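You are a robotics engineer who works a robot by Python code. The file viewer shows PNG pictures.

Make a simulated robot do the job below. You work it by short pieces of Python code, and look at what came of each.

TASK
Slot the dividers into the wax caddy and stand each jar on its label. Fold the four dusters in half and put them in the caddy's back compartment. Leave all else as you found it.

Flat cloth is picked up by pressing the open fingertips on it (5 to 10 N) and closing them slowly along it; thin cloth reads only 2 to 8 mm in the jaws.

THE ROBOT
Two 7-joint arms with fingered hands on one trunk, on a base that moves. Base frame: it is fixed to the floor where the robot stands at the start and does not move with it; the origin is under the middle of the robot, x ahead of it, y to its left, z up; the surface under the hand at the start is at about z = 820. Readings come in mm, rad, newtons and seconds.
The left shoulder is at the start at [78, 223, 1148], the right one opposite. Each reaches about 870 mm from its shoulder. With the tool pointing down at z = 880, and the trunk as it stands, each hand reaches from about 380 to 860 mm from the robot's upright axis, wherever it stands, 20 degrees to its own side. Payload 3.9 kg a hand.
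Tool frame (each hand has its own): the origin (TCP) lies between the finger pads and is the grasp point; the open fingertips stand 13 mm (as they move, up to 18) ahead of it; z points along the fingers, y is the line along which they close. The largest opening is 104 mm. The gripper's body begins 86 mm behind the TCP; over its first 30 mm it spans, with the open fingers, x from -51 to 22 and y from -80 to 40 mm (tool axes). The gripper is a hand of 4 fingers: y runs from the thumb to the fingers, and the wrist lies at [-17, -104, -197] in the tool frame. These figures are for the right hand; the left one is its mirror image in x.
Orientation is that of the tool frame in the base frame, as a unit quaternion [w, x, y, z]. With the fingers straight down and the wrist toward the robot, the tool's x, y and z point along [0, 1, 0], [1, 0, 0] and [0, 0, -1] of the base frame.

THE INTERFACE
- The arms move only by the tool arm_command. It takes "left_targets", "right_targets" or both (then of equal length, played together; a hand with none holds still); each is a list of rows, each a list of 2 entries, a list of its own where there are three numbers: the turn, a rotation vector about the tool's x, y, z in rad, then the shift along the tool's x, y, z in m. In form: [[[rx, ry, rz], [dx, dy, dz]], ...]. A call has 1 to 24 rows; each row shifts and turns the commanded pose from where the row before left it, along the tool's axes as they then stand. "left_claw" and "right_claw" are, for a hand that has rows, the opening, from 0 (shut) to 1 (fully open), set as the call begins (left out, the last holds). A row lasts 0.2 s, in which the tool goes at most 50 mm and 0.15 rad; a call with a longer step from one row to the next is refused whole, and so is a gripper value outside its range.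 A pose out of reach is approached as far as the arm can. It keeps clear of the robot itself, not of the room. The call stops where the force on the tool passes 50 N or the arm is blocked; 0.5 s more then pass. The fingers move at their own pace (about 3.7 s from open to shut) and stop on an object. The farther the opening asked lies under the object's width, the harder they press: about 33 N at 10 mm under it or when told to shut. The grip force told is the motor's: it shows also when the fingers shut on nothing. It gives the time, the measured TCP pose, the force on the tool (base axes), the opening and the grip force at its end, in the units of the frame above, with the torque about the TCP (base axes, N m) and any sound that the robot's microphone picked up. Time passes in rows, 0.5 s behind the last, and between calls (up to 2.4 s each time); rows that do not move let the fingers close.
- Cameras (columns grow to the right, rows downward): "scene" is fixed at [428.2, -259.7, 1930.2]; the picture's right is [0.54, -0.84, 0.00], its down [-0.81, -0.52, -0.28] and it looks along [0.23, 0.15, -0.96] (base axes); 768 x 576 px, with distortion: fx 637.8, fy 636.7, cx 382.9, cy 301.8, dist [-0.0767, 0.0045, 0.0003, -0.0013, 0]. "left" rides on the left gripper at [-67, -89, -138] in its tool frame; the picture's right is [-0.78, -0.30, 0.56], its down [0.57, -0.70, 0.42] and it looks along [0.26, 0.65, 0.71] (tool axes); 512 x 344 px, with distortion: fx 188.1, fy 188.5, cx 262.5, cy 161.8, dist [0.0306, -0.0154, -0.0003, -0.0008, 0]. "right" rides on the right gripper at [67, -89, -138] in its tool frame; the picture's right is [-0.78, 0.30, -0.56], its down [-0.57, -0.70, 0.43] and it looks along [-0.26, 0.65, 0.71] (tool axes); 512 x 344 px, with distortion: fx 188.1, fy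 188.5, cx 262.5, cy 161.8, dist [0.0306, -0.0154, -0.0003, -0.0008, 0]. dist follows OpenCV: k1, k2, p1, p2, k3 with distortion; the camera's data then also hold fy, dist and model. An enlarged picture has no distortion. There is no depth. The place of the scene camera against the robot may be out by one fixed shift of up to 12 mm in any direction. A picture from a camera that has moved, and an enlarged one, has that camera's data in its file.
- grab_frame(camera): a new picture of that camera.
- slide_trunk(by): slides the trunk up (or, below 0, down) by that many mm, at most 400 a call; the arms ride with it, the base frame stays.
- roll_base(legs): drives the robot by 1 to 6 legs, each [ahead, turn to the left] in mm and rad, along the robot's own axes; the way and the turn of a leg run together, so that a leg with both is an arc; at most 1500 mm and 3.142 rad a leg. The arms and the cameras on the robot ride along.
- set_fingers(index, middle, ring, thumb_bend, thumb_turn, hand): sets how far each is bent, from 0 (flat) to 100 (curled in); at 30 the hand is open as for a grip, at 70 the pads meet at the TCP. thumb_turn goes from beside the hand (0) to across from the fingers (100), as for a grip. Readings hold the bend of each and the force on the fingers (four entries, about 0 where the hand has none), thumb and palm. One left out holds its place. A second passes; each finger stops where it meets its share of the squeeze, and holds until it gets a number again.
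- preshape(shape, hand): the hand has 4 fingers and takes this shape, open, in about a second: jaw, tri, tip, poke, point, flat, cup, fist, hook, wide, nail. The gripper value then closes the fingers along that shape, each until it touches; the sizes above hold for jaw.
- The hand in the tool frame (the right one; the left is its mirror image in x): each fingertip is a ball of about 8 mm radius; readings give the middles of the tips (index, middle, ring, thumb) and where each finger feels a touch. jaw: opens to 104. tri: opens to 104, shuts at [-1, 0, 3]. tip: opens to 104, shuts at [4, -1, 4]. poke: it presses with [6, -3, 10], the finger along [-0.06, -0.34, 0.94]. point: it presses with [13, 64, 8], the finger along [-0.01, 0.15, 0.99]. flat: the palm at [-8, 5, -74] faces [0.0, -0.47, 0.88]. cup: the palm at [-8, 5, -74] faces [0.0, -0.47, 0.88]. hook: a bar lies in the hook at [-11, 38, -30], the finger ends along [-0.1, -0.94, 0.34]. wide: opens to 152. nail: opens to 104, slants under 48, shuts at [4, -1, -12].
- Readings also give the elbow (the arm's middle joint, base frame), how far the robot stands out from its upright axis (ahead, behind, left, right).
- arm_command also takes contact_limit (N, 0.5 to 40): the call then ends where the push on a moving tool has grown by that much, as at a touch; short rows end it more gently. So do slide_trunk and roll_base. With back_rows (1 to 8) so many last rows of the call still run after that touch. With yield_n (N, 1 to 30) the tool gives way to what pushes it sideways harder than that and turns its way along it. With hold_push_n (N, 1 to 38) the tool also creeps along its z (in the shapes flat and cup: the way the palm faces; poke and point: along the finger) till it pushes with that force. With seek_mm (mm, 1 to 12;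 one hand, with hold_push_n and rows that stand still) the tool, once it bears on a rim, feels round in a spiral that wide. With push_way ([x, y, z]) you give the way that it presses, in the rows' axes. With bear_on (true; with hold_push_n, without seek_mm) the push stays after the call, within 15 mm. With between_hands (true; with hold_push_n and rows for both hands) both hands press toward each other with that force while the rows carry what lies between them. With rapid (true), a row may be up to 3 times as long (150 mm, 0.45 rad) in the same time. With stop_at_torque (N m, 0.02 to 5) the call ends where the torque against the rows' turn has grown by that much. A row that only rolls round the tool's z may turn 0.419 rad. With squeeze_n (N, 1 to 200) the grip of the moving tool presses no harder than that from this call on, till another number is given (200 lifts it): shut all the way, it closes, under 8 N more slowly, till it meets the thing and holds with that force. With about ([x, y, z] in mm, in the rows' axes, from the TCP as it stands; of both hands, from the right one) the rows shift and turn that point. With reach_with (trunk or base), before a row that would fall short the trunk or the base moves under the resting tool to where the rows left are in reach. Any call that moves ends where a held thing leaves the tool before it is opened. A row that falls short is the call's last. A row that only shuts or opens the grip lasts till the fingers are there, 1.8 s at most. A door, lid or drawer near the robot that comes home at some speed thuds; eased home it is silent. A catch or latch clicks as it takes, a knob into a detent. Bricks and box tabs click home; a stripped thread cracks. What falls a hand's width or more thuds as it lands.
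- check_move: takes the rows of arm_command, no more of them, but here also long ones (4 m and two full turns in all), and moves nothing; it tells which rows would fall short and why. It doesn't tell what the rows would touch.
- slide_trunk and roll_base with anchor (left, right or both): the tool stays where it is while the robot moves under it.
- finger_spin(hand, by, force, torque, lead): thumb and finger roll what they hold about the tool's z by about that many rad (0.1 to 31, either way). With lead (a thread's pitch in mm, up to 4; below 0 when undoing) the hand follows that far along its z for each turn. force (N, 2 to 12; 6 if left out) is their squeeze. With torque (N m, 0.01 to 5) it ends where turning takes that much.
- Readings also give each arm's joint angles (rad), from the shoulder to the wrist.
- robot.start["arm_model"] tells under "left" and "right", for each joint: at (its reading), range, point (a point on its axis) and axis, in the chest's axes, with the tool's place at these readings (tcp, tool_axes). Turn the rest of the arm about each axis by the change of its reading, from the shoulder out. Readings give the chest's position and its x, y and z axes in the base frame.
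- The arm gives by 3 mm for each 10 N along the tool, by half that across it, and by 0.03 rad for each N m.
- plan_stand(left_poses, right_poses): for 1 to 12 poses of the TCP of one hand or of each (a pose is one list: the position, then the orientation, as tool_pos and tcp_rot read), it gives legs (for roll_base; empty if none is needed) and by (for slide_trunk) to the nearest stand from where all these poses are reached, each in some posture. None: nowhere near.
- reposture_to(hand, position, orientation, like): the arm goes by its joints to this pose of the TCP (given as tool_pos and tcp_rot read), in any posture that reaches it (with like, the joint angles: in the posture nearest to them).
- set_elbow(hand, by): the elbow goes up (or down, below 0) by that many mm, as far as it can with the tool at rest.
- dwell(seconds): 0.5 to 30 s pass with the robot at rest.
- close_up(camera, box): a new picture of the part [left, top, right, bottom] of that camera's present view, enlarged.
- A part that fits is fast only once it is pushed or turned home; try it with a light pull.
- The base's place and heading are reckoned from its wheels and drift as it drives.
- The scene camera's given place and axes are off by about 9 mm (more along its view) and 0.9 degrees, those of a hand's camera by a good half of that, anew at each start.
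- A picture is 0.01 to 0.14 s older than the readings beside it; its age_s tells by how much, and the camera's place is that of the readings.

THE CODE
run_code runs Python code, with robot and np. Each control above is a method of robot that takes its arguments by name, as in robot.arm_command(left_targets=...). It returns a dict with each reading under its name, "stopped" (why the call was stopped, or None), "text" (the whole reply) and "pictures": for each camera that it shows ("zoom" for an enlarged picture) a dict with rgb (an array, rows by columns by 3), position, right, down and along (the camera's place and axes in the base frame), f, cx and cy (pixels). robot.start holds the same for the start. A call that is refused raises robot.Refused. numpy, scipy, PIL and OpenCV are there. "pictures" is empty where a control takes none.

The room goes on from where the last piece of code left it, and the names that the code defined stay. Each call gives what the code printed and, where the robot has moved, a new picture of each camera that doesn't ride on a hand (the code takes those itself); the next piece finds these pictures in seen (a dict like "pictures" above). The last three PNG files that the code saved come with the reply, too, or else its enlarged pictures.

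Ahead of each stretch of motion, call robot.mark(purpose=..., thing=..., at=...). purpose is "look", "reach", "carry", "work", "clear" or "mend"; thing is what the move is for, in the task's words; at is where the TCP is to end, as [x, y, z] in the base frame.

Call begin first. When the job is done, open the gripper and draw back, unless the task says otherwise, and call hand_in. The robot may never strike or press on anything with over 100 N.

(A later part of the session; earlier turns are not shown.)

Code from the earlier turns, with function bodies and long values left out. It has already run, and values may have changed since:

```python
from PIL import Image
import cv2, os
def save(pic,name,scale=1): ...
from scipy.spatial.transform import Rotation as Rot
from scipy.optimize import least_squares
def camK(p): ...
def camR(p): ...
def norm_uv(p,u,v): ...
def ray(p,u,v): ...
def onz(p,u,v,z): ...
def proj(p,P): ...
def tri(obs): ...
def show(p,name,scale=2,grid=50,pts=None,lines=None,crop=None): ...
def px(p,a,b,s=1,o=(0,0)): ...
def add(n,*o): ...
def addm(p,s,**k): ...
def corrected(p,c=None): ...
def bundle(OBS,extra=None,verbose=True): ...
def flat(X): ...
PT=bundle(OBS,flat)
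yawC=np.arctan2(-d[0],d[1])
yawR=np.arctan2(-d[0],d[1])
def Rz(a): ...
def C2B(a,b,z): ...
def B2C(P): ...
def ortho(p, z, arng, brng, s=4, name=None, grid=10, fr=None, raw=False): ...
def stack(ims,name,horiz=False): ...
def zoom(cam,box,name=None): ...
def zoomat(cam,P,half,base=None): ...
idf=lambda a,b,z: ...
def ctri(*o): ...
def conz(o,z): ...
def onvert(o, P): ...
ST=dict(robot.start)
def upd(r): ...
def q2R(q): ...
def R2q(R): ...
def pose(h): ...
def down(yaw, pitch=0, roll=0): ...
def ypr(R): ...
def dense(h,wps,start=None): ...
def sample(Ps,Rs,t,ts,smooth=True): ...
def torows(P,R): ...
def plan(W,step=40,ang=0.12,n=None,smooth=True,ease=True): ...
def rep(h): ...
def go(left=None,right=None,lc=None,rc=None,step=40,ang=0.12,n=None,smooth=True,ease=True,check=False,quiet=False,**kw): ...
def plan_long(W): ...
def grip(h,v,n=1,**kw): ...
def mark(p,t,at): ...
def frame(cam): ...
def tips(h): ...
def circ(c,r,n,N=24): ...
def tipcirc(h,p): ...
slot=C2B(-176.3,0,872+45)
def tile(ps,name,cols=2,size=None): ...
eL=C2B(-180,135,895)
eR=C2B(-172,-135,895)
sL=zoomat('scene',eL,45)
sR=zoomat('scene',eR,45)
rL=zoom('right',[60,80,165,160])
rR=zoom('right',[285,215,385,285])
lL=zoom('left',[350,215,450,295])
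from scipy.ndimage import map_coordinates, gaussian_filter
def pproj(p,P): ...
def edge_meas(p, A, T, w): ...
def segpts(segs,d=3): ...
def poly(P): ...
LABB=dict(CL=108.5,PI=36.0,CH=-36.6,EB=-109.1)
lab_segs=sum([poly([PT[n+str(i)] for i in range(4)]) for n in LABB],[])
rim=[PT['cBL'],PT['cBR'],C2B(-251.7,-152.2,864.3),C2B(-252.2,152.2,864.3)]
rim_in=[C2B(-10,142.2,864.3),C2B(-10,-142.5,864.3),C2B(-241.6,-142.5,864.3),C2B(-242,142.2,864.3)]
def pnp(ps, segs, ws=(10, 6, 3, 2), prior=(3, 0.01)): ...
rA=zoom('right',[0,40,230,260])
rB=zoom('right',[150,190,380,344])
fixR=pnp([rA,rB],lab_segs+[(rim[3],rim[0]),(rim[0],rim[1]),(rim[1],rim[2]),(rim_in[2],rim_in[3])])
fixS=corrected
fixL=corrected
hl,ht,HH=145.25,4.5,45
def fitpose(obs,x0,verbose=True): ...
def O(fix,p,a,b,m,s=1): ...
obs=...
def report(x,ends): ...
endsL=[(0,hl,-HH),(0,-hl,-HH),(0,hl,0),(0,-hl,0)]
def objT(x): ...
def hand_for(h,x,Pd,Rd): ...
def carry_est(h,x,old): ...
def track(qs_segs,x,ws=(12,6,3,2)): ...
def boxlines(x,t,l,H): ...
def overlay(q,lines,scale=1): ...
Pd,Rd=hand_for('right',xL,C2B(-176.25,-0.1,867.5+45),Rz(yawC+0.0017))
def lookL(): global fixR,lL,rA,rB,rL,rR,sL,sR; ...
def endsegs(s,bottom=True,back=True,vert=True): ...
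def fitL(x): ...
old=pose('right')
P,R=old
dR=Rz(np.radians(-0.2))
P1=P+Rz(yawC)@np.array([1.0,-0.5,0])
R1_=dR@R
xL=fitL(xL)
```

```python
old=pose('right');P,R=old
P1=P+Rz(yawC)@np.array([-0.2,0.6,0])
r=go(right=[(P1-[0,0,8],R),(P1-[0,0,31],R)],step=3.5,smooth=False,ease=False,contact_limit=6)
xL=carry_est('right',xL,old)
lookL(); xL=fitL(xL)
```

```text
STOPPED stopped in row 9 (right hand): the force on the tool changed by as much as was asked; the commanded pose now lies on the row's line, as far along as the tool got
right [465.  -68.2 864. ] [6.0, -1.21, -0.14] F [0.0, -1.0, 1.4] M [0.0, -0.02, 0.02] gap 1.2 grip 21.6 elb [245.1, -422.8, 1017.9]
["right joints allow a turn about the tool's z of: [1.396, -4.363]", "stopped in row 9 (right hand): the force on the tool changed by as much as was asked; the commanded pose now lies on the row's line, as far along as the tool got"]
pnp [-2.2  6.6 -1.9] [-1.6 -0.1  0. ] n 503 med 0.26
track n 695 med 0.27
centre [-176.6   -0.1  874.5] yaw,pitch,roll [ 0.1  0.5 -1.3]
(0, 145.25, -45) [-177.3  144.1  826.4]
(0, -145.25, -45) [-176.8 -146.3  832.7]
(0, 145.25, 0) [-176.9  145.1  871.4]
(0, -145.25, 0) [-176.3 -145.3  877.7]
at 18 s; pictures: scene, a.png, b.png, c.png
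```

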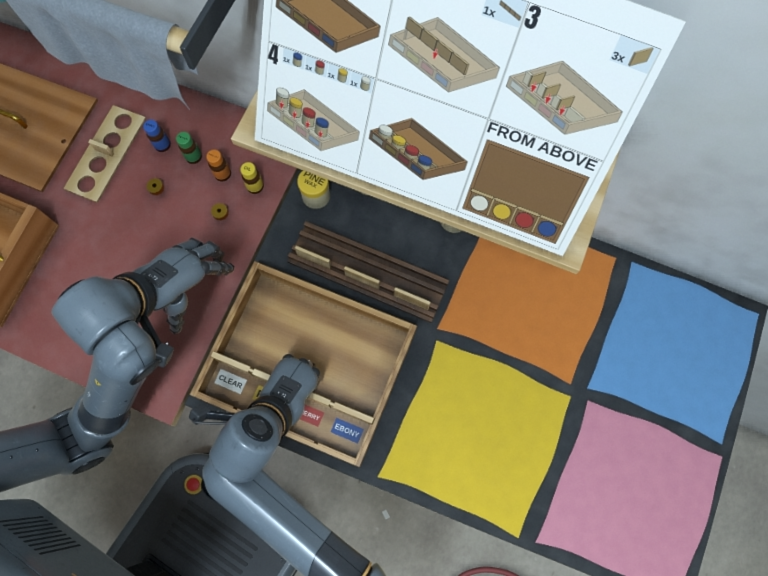

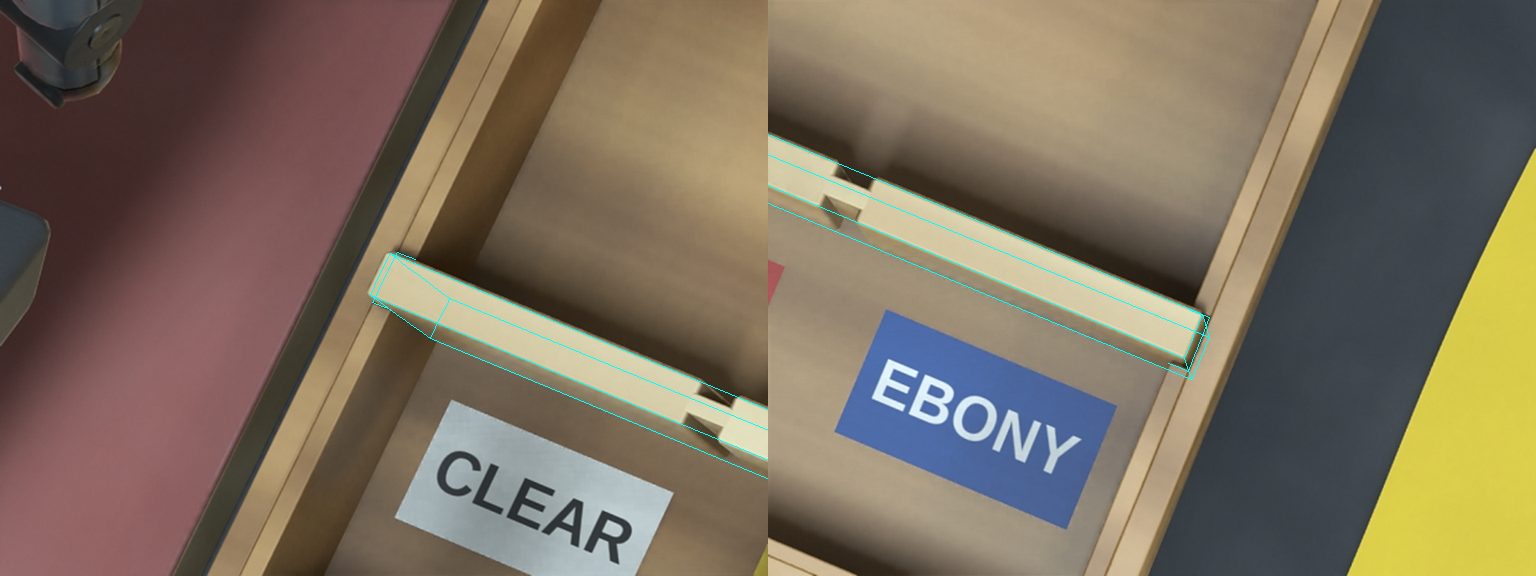

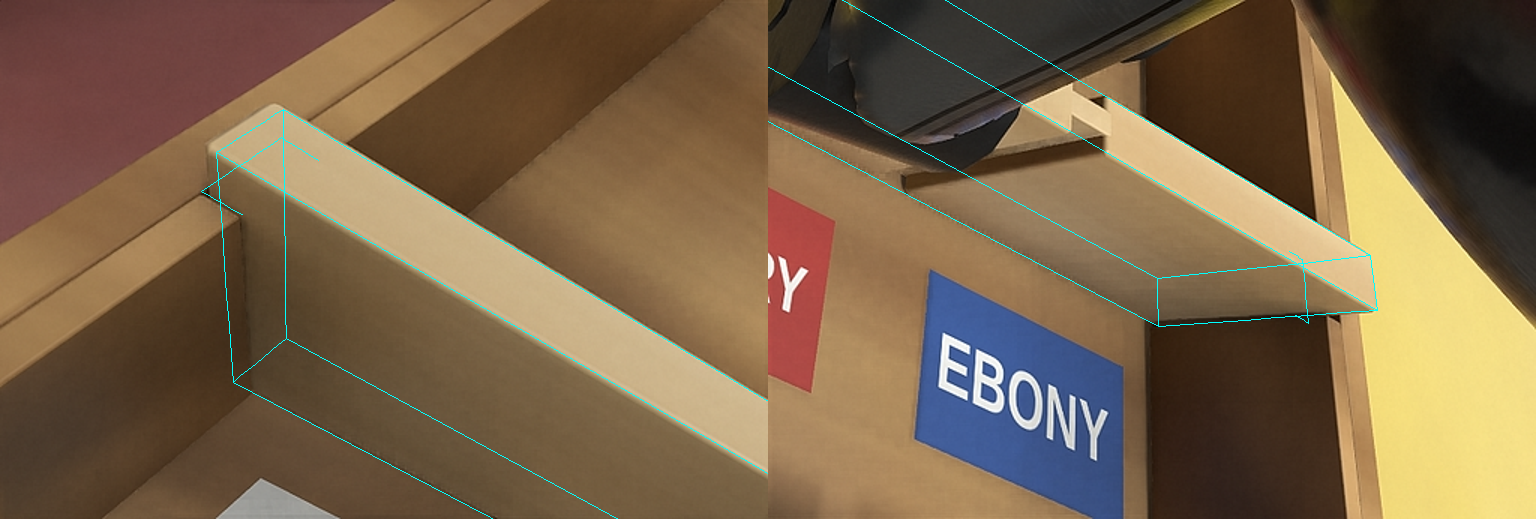

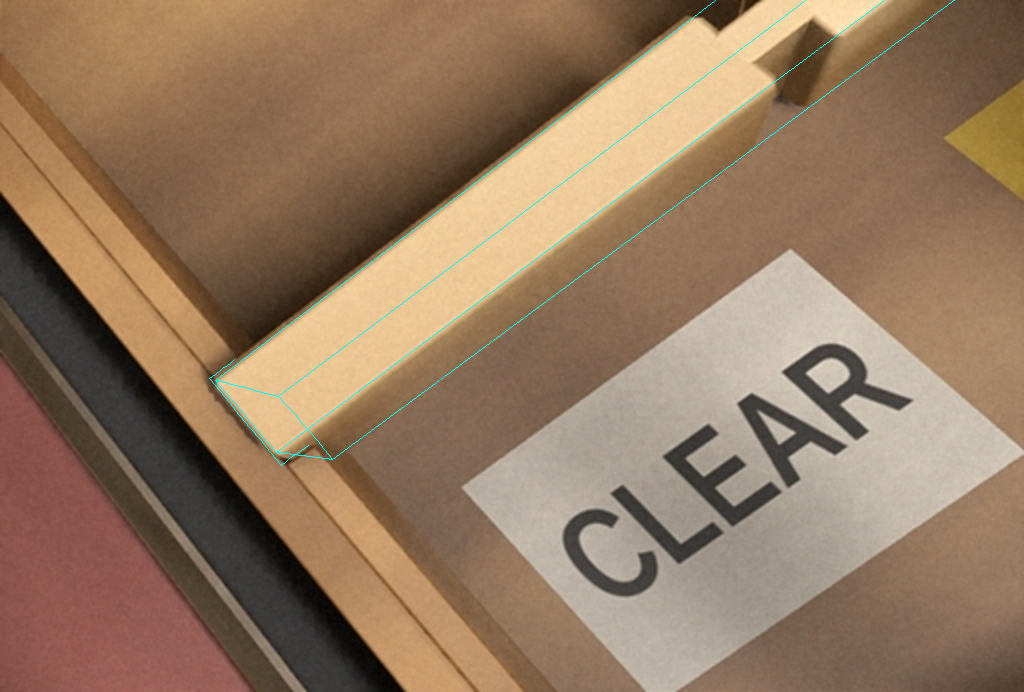

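```python
SC={s:np.mean([PT[s+k] for k in('BL','FL','BR','FR')],0) for s in('s1','s2','s3')}
fw=Rz(yawR)@np.array([1,0,0.]);lf=Rz(yawR)@np.array([0,1,0.])
P,R=pose('right')
mark('clear','long divider',P+[0,0,40])
grip('right',0.3,n=2)
g=SC['s1']+fw*1.5+lf*1.5;g[2]=865.5
mark('reach','short divider',g)
go(right=[(P+[0,0,32],R),(P+[25,10,52],R),(g+[-20,-8,48],down(yawR)),(g+[0,0,28],down(yawR))],step=35)
z1=zoom('right',[150,100,370,300]); q=corrected(z1)
Ls=[[PT[s+k] for k in('BL','FL','FR','BR','BL')] for s in('s1','s2','s3')]
show(q,'a.png',2,0,lines=Ls+tipcirc('right',q))
z2=zoomat('left',pose('right')[0],70); q=corrected(z2)
show(q,'b.png',2,0,lines=Ls+tipcirc('right',q))
z3=zoom('scene',[180,330,400,480]); save(z3,'c.png')
```

```text
right [464.8 -68.1 863.7] [6.0, -1.21, -0.14] F [0.0, -0.1, 0.0] M [0.02, -0.01, 0.02] gap 31.6 grip 0.1 elb [245.1, -424.0, 1017.9]
[[8.4, 23.3, 3.6], [-11.4, 23.0, 4.2], [-29.5, -7.0, -53.2], [-0.2, -23.8, 3.3]] [0.0, 0.1, 0.0, 0.0, 0.0, 0.0] None
right [673.   33.5 894.2] [7.86, -0.26, 0.23] F [-0.2, -0.1, 0.2] M [0.0, 0.0, 0.02] gap 31.6 grip 0.1 elb [355.0, -271.2, 1052.1]
["right joints allow a turn about the tool's z of: [0.175, -1.571]"]
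at 22 s; pictures: scene, a.png, b.png, c.png
```

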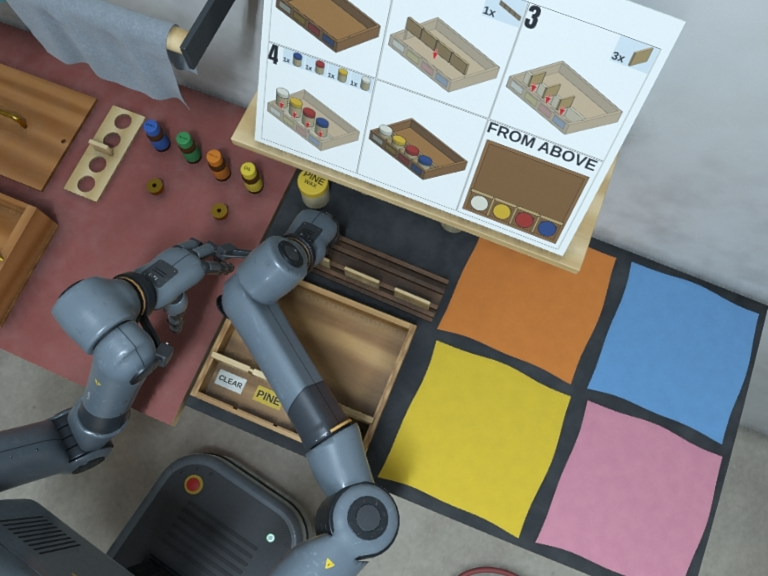

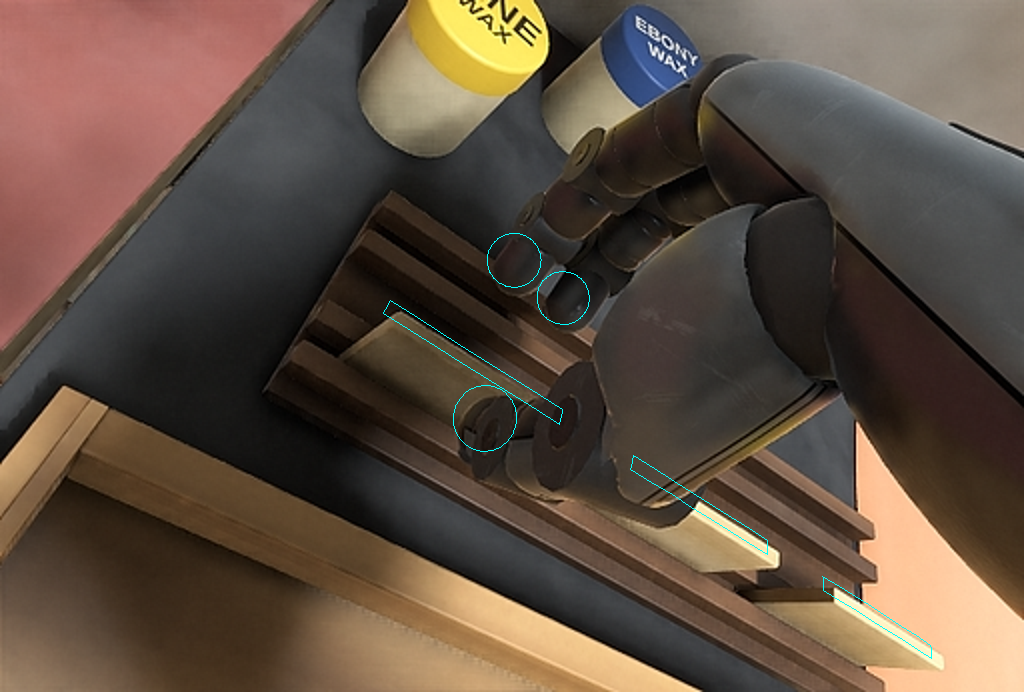

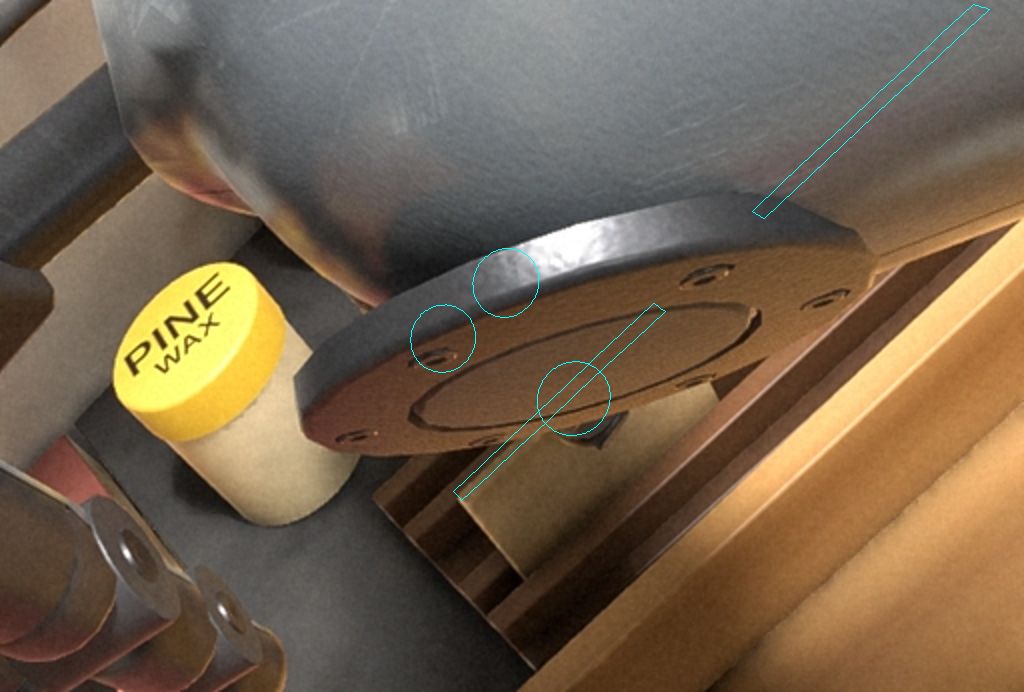

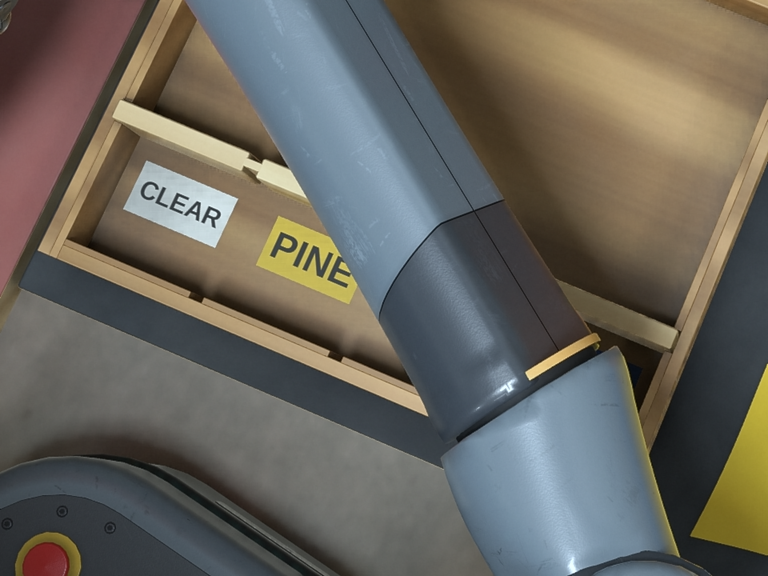

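```python
rep('left'); print(ST['left_finger forces'],tips('left'), z1['position'])
z3=zoom('scene',[160,210,300,315]); save(z3,'c.png')
L1=frame('left'); show(L1,'b.png',2,0)
go(right=[(g,down(yawR))],check=True)
```

```text
left [495.7 111.5 980.8] [0.32, 0.08, 0.41] F [0.2, -0.3, 0.2] M [0.05, 0.05, 0.02] gap 103.8 grip 0.1 elb [203.1, 171.1, 890.0]
[0.0, 0.0, 0.0, 0.0, 0.0, 0.0] [[554.8  99.6 977.3]
 [555.7 122.9 976.9]
 [555.2 146.6 981.1]
 [435.9 111.4 980.2]] [ 575.1   87.9 1032.3]
1 rows: every row is in reach
right fingertips at the last pose, as now bent (base frame): [[694.0, 47.0, 861.0], [697.0, 27.0, 861.0], [671.0, 4.0, 920.0], [649.0, 31.0, 863.0]]
at 22 s; pictures: scene, c.png, b.png
```

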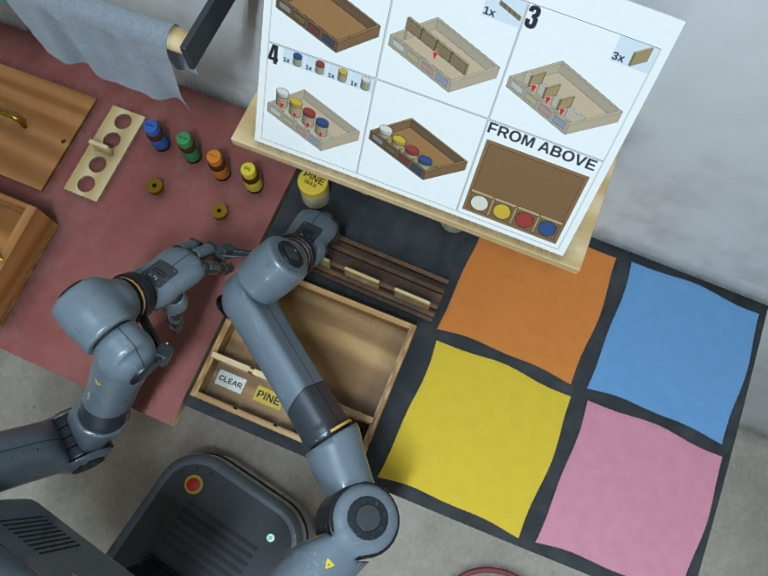

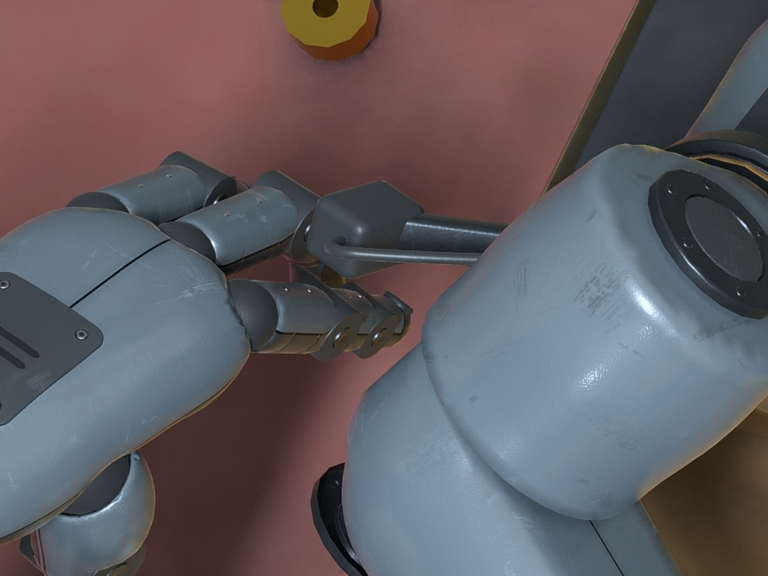

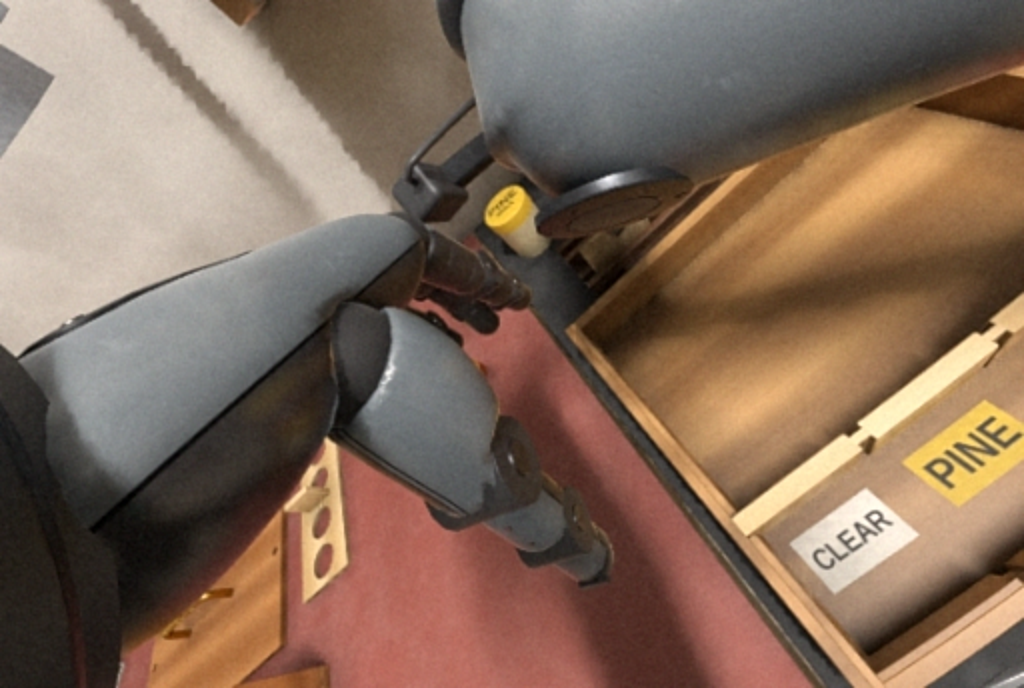

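```python
PL,RL=pose('left');P,R=pose('right')
mark('reach','short divider',g)
go(left=[(PL+[-8,35,0],RL),(PL+[-10,50,0],RL)],right=[(P+[0,0,-2],down(yawR)),(g,down(yawR))],step=18)
grip('right',0.0,n=3,squeeze_n=15)
z1=zoom('right',[170,120,350,290]); q=corrected(z1)
show(q,'a.png',2,0,lines=Ls+tipcirc('right',q))
```

```text
left [487.1 153.1 981. ] [0.16, 0.08, 0.41] F [0.0, -0.1, 0.2] M [0.03, 0.01, 0.01] gap 103.8 grip 0.0 elb [195.0, 170.0, 887.1]
right [673.5  34.3 878.5] [8.44, 0.32, 0.02] F [-0.2, 0.1, 0.4] M [-0.03, 0.0, 0.0] gap 31.6 grip 0.0 elb [352.8, -269.0, 1047.0]
["left hand out of reach, approached as far as the arm can: row 4 (row 4: the arm would meet the robot's body; short by 4.0 mm and 0.0 rad)", "left joints allow a turn about the tool's z of: [0.0, 0.0]", "right joints allow a turn about the tool's z of: [0.698, -1.571]"]
right [672.8  33.8 878.6] [8.44, 0.32, 0.02] F [-0.3, 0.0, 0.2] M [-0.04, 0.01, 0.02] gap 2.2 grip 14.9 elb [352.8, -269.0, 1047.0]
[[7.0, 6.9, 4.8], [-10.5, 7.3, 3.7], [-30.3, -7.0, -60.9], [0.3, -10.4, 1.9]] [6.7, 6.6, 0.1, 0.0, 13.5, 0.1] None
at 25 s; pictures: scene, a.png
```

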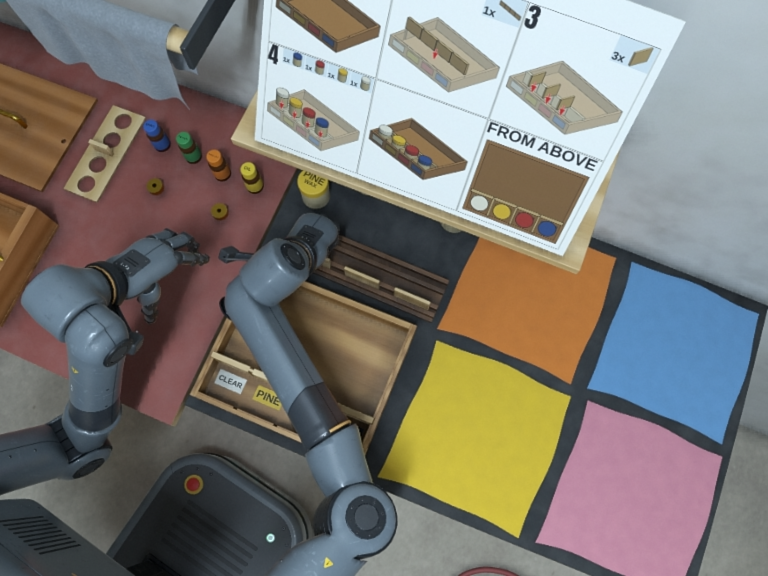

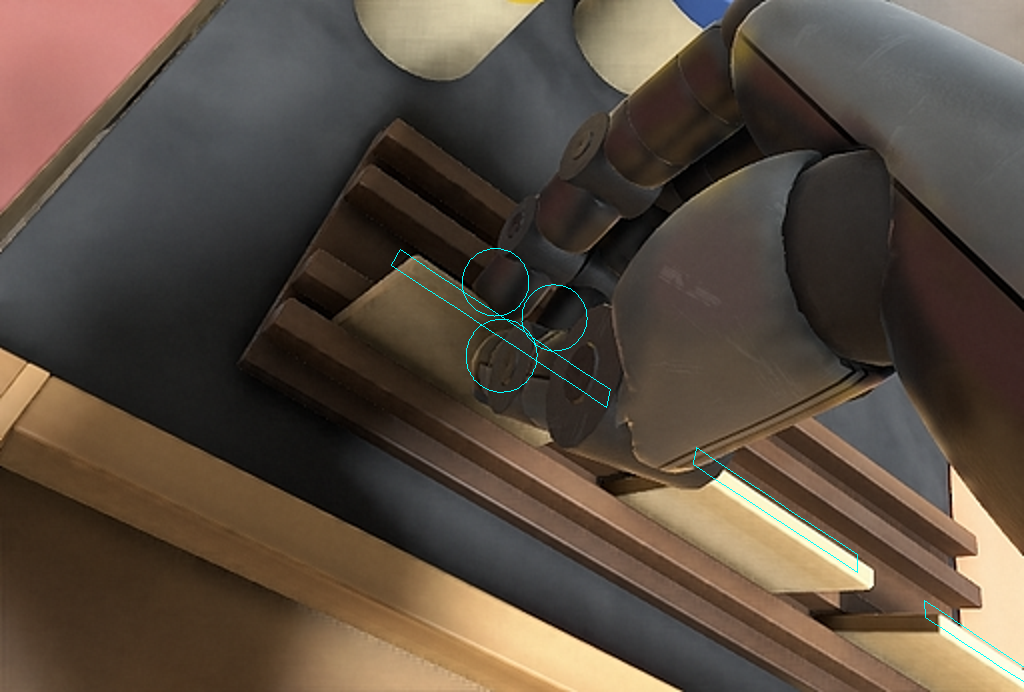

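```python
_go=go
def go(*a,allow=False,**k):
    r=_go(*a,**k)
    if not k.get('check') and not allow:
        if 'out of reach' in r['text'] or (r['stopped'] and 'contact_limit' not in k): raise RuntimeError('move fell short / stopped')
    return r
g=g-lf*2
mark('mend','short divider',g)
grip('right',0.16,n=1)
go(right=[(g,down(yawR))],step=8)
grip('right',0.0,n=2,squeeze_n=15)
z1=zoom('right',[170,120,350,290]); q=corrected(z1)
show(q,'a.png',2,0,lines=Ls+tipcirc('right',q))
```

```text
right [672.9  33.9 878.7] [8.44, 0.32, 0.02] F [-0.2, -0.1, 0.1] M [0.0, -0.01, 0.01] gap 17.4 grip 0.0 elb [352.8, -269.0, 1047.0]
[[8.3, 16.2, 4.2], [-10.3, 16.5, 4.8], [-28.8, -7.7, -54.0], [0.2, -17.3, 3.1]] [0.0, 0.1, 0.0, 0.0, 0.0, 0.0] None
right [672.8  32.9 865.5] [8.76, 0.01, -0.16] F [0.0, 0.2, -0.1] M [-0.03, -0.01, -0.01] gap 17.4 grip 0.1 elb [351.9, -271.1, 1045.0]
["right joints allow a turn about the tool's z of: [0.698, -1.571]"]
right [673.   32.8 865.6] [8.76, 0.01, -0.16] F [0.2, -0.2, 0.1] M [0.02, 0.01, 0.03] gap 2.5 grip 15.2 elb [351.9, -271.1, 1045.0]
[[7.1, 7.0, 3.5], [-11.2, 7.2, 4.4], [-30.2, -7.0, -60.9], [-0.7, -10.1, 2.6]] [7.3, 6.5, 0.0, 0.0, 13.7, 0.0] None
at 29 s; pictures: scene, a.png
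```

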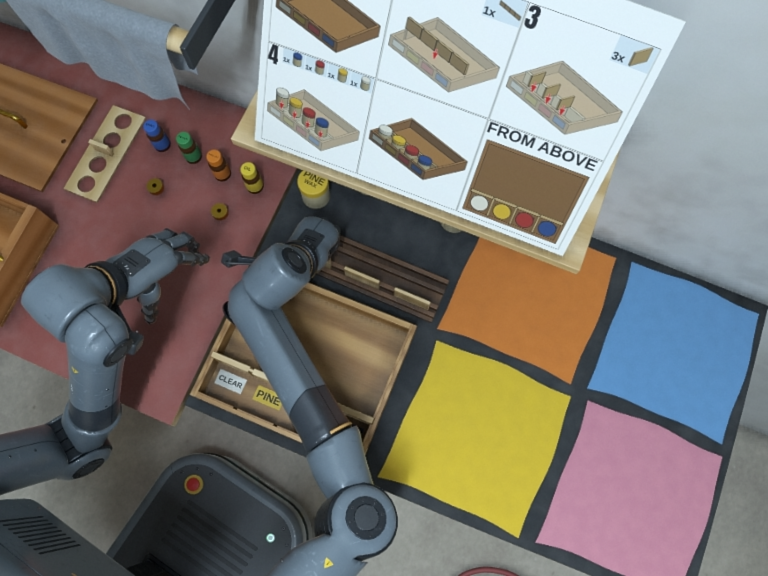

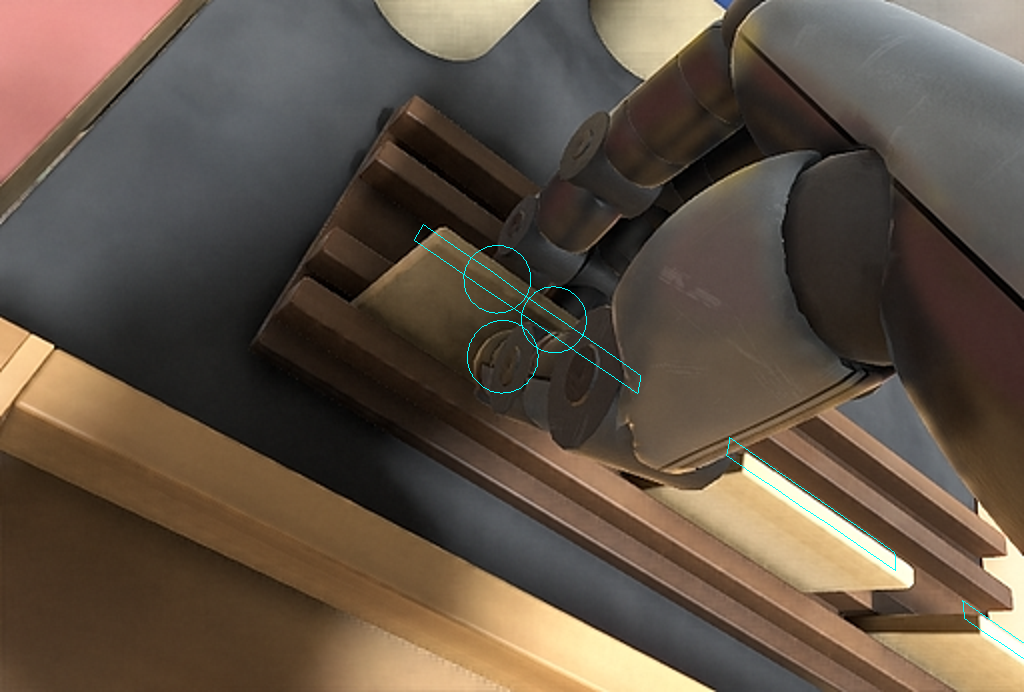

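```python
sl,st=32.2,2.5
def carry_short(s,b,off,run=True):
    global xS
    P0,R0_=pose('right'); old=(P0,R0_)
    xS=np.r_[SC[s]+off,0,0,yawR]
    Pd,Rd=hand_for('right',xS,C2B(-211.5,b,880+45),Rz(yawC+np.pi/2))
    y0=yawR;y1=yawC+np.pi/2
    W=[(P0+[0,0,28],R0_),(P0+[-8,-2,55],down(y0+.05)),((P0+Pd)/2+[0,-8,45],down((y0+y1)/2)),(Pd+[8,0,8],Rd),(Pd,Rd)]
    r=go(right=W,check=True)
    if 'every row is in reach' not in r['text']: return
    mark('carry','short divider',Pd)
    go(right=W,step=32,ang=0.135)
    xS=carry_est('right',xS,old); print(ST['right_fingertips'],ST['right_finger forces'],ST['right_joint angles'])
carry_short('s1',72.5,fw*0.5)
R1=frame('right');L1=frame('left'); show(R1,'a.png',2,0);show(L1,'b.png',2,0)
```

```text
20 rows: every row is in reach
right fingertips at the last pose, as now bent (base frame): [[403.0, 3.0, 914.0], [421.0, 6.0, 914.0], [442.0, -4.0, 979.0], [414.0, -12.0, 916.0]]
right [411.   -3.1 917.8] [100.1, 0.04, -0.46] F [0.4, 0.1, 0.0] M [-0.01, 0.06, 0.03] gap 2.5 grip 15.2 elb [285.1, -414.0, 1067.0]
["right joints allow a turn about the tool's z of: [1.745, -1.92]"]
[[7.1, 7.0, 3.5], [-11.2, 7.2, 4.4], [-30.0, -5.4, -64.2], [-0.5, -10.1, 2.5]] [7.5, 6.3, 0.0, 0.0, 13.8, 0.1] [0.885, 0.962, -0.867, 2.26, 1.588, -1.175, -0.417]
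at 34 s; pictures: scene, a.png, b.png
```

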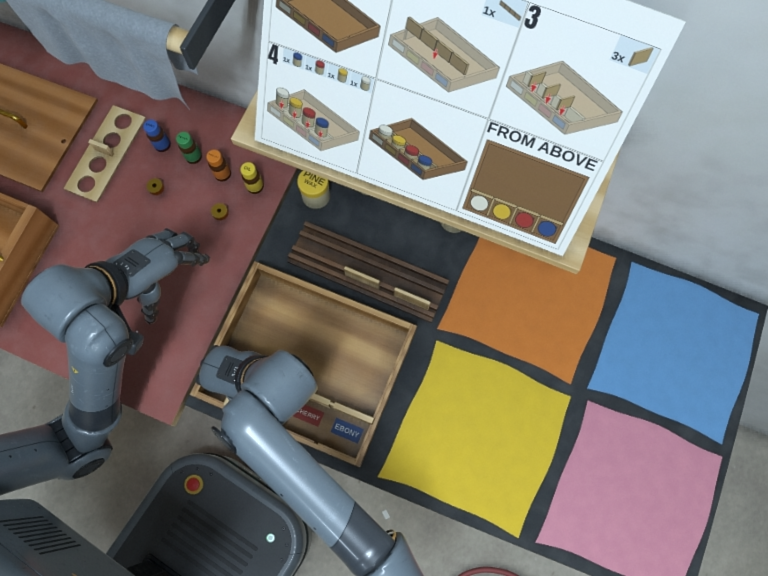

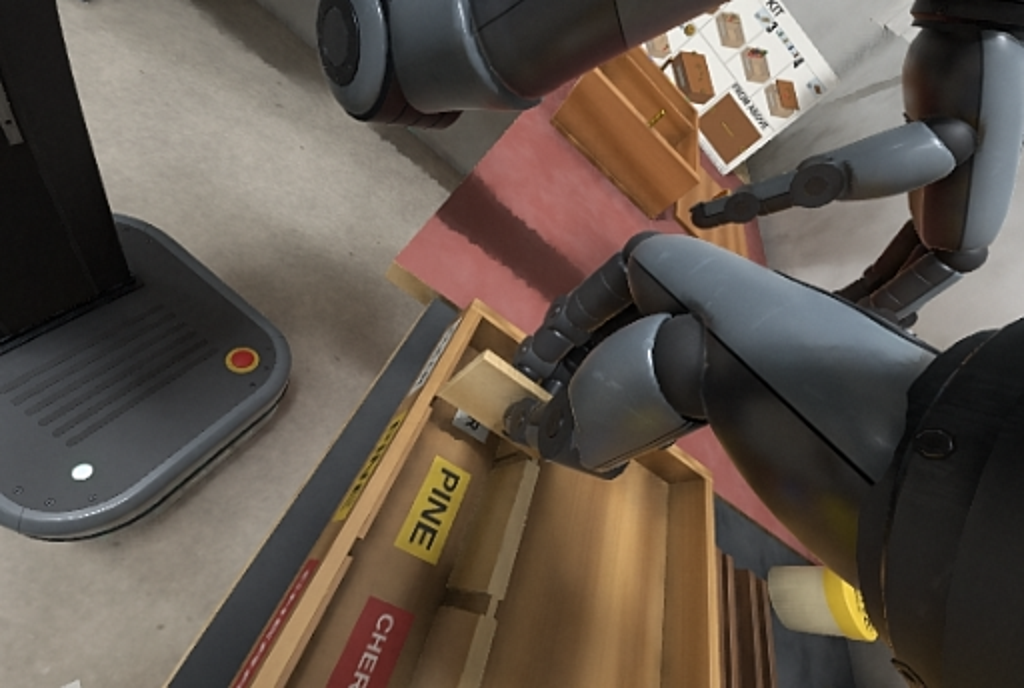

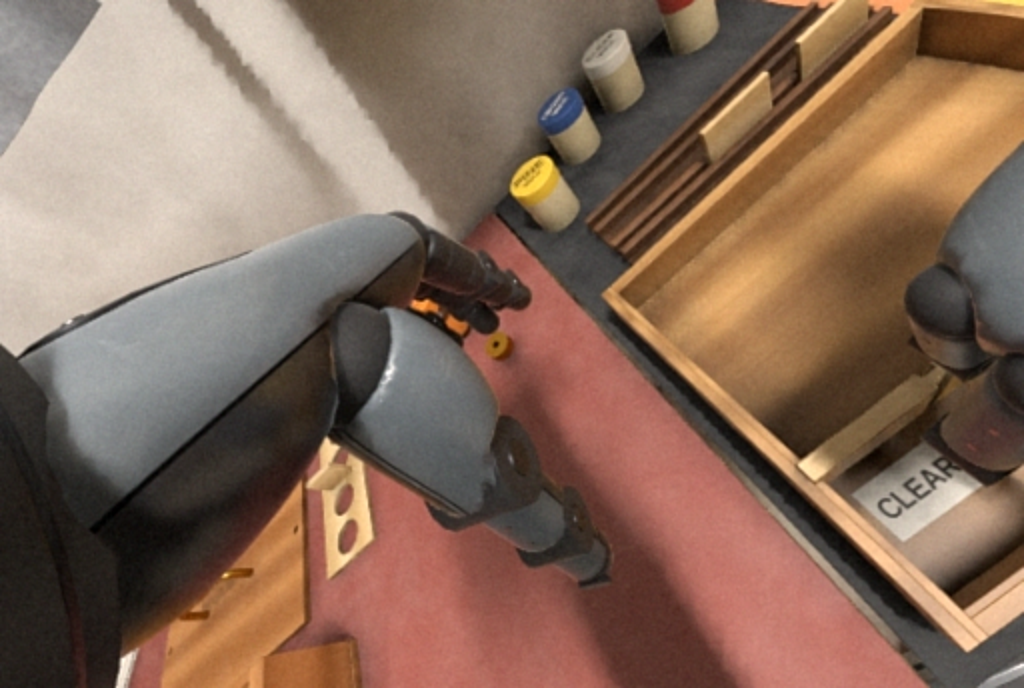

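```python
rA=zoom('right',[140,140,400,344]); rB=zoom('right',[205,165,300,250])
def labs(*n): return sum([poly([PT[k+str(i)] for i in range(4)]) for k in n],[])
def cs(*p): return [(C2B(*p[i]),C2B(*p[i+1])) for i in range(len(p)-1)]
segsA=labs('PI','CH')+cs((-252.2,152.2,864.3),(-252,-20,864.3))+cs((-242,140,864.3),(-242,77,864.3))+cs((-241.8,68,864.3),(-241.8,4,864.3))+cs((-241.8,-4,864.3),(-241.8,-40,864.3))+cs((-252.2,152.2,864.3),(-215,152.2,864.3))+cs((0,150,864.3),(0,0,864.3))+cs((-10,140,864.3),(-10,0,864.3))+cs((-40,152.1,864.3),(0,152.1,864.3))
fixR=pnp([rA],segsA,ws=(10,6,3,2))
xLong=np.r_[C2B(-176.5,-0.1,873.8),0,0,yawC]
def longlines(x):
    Po,Ro=objT(x);out=[]
    for y0,y1 in((-hl,-76.1),(-69,-3.55),(3.55,69),(76.1,hl)):
        out.append([Po+Ro@np.array(p) for p in((ht,y0,0),(ht,y1,0),(-ht,y1,0),(-ht,y0,0),(ht,y0,0))])
    return out
FG=[[C2B(-241.8,b+3.5,864.3),C2B(-244.8,b+3.5,864.3),C2B(-244.8,b-3.5,864.3),C2B(-241.8,b-3.5,864.3)] for b in(72.5,0,-72.5)]
show(fixR(rA),'a.png',2,0,lines=[list(s) for s in segsA]+longlines(xLong)+FG)
show(fixR(rB),'b.png',2.5,0,lines=boxlines(xS,st,sl,HH)+longlines(xLong)+FG)
show(rB,'c.png',2.5,0)
```

```text
pnp [ 22.6 -13.5   9.1] [2.4 4.8 3.9] n 229 med 0.47
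at 34 s; pictures: a.png, b.png, c.png
```

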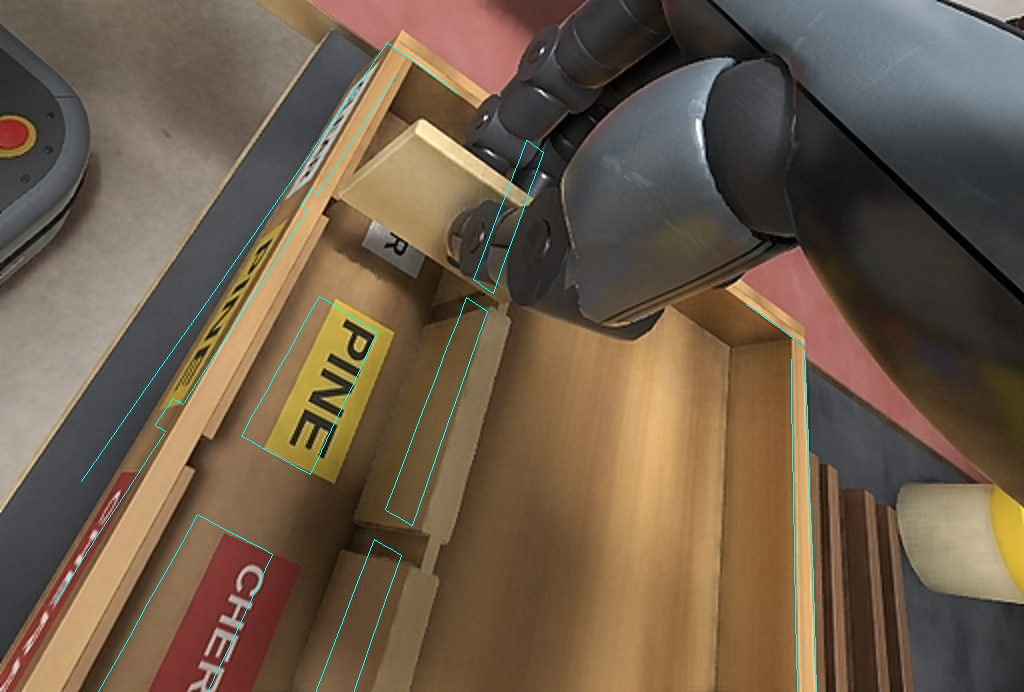

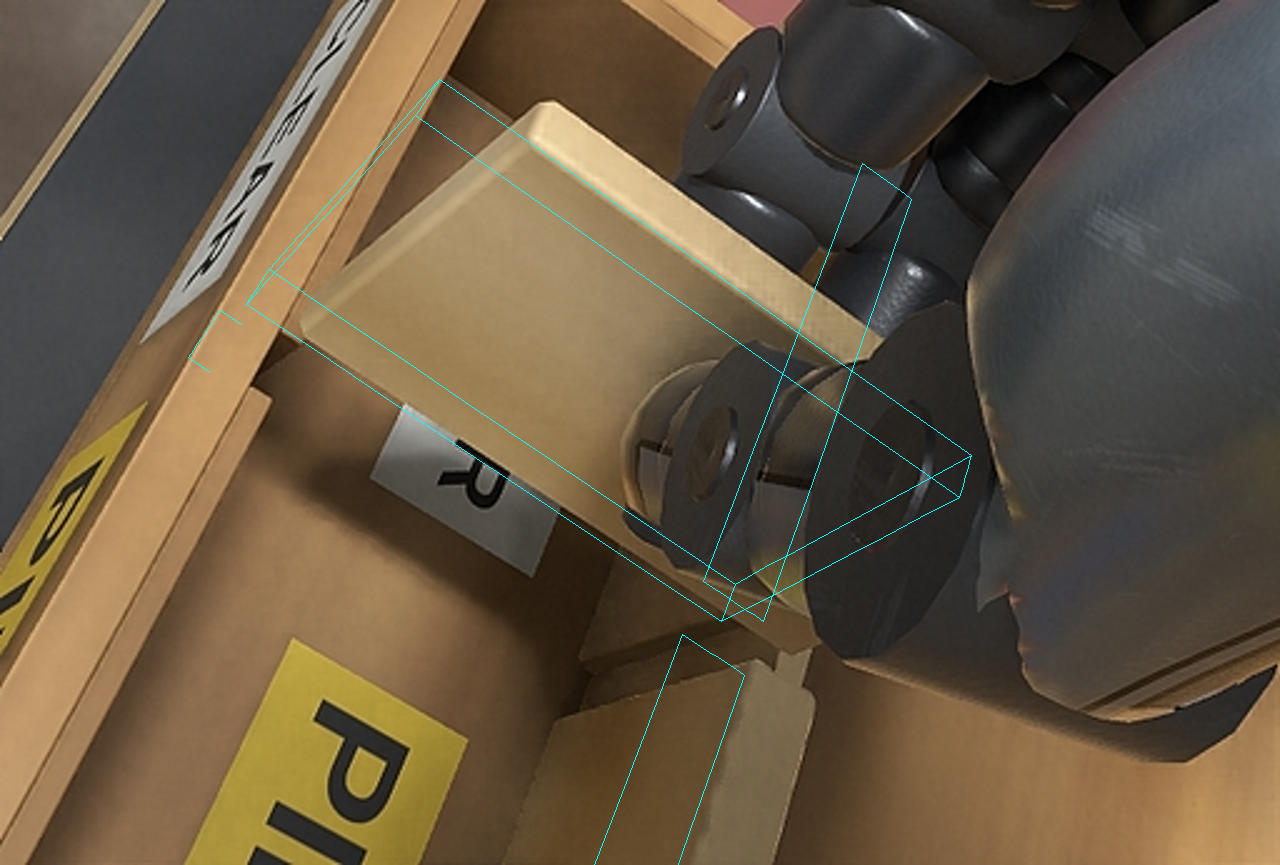

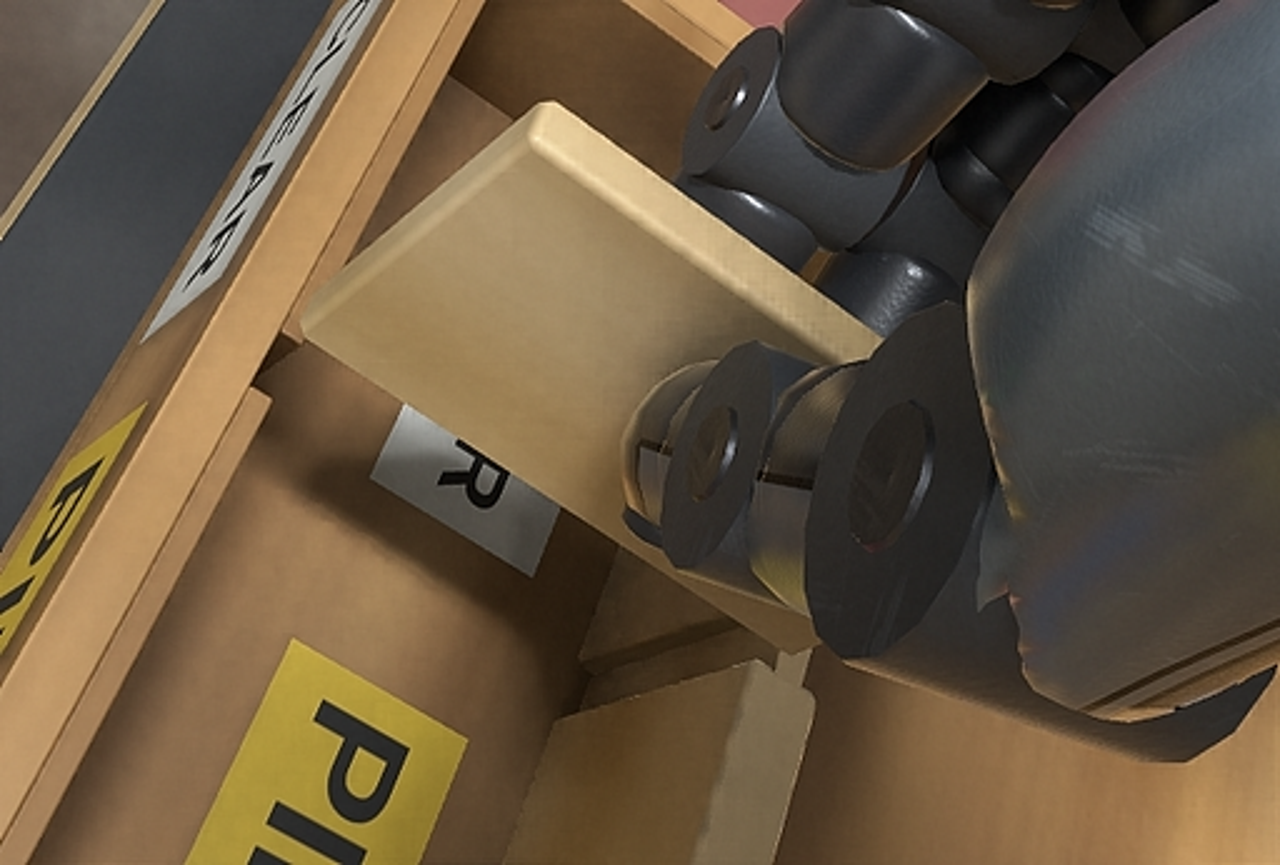

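```python
def appx(q,x):
    q2=dict(q);R=Rot.from_rotvec(x[3:]).as_matrix();q2['position']=q['position']+x[:3]
    for k in('right','down','along'): q2[k]=R@q[k]
    return q2
def pnp_pts(obs):
    def f(x): return np.concatenate([pproj(appx(corrected(p),x),X)[0]-[u,v] for (p,u,v),X in obs]+[x[:3]/5,x[3:]/.02])
    s=least_squares(f,np.zeros(6),x_scale=[1,1,1,.005,.005,.005]);print('pts',s.x[:3],np.degrees(s.x[3:]).round(2),f(s.x)[:-6]);return s.x
def pnp(ps,segs,ws=(4,3,2,2),x0=None):
    global XP
    A,T=segpts(segs,2);qs=[corrected(p) for p in ps];x=np.zeros(6) if x0 is None else x0.copy();xi=x.copy()
    for w in ws:
        M=[edge_meas(appx(q,x),A,T,w) for q in qs]
        def f(x): return np.concatenate([((pproj(appx(q,x),A[ok])-m[ok])*nn[ok]).sum(1) for q,(m,nn,ok) in zip(qs,M)]+[(x-xi)[:3]/1.,(x-xi)[3:]/.004])
        x=least_squares(f,x,loss='cauchy',f_scale=max(.5,w/5),x_scale=[1,1,1,.005,.005,.005]).x
    r=f(x)[:-6];print('pnp',x[:3],np.degrees(x[3:]).round(2),'n',len(r),'med',np.median(abs(r)).round(2));XP=x
    return lambda p:appx(corrected(p),x)
x0=pnp_pts([(px(rA,394,332,2),PT['PI0']),(px(rA,335,482,2),PT['PI1']),(px(rA,267,443,2),PT['PI2']),(px(rA,337,299,2),PT['PI3']),(px(rA,300,567,2),PT['CH0']),(px(rA,226,533,2),PT['CH3']),(px(rA,402,31,2),rim[3]),(px(rA,803,333,2),rim[0]),(px(rA,203,436,2),C2B(-244.8,3.5,864.3)),(px(rA,194,471,2),C2B(-241.8,-3.5,864.3))])
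fixR=pnp([rA],segsA,ws=(3,2,2),x0=x0)
q=fixR(rB)
# model x = +b (left), model y = -a (front)
obs=[O(fixR,rB,549,96,(st,sl,0),2.5),O(fixR,rB,530,139,(-st,sl,0),2.5),O(fixR,rB,301,337,(-st,sl,-HH),2.5),O(fixR,rB,788,656,(-st,-sl,-HH),2.5)]
xS=fitpose(obs,xS)
endsS=[(0,sl,-HH),(0,-sl,-HH),(0,sl,0),(0,-sl,0)]
def reportS(x):
    R=Rot.from_rotvec(x[3:]).as_matrix();P,Rh=pose('right')
    print('yaw, about a, about b',Rot.from_matrix(Rz(yawC+np.pi/2).T@R).as_euler('ZYX',degrees=True).round(2),[B2C(x[:3]+R@np.array(e,float)) for e in endsS])
    Pt=P+XP[:3];print('in tool',Rh.T@(x[:3]-Pt))
reportS(xS)
show(fixR(rA),'a.png',2,0,lines=[list(s) for s in segsA]+longlines(xLong)+FG)
show(fixR(rB),'b.png',2.5,0,lines=boxlines(xS,st,sl,HH)+longlines(xLong)+FG)
```

```text
pts [-7.5  1.2  1.1] [-0.5 -0.1  0.4] [ 0.5  0.7 -0.5  0.4 -1.4  3.1 -0.1  0.1  0.1 -1.  -0.6 -0.5  1.1  0.2  0.4 -1.5 -0.4 -0.8  1.2 -0.8]
pnp [-5.6 -1.4 -1.3] [0.3 0.3 0.2] n 454 med 0.24
res mm [0.2 0.1 0.  0. ]
yaw, about a, about b [-1.6  6.2 -0.9] [array([-245.4,   72. ,  878.5]), array([-181. ,   70.3,  879.5]), array([-246. ,   76.8,  923.2]), array([-181.6,   75.1,  924.2])]
in tool [-4.   2.8 -7.1]
at 34 s; pictures: a.png, b.png
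```

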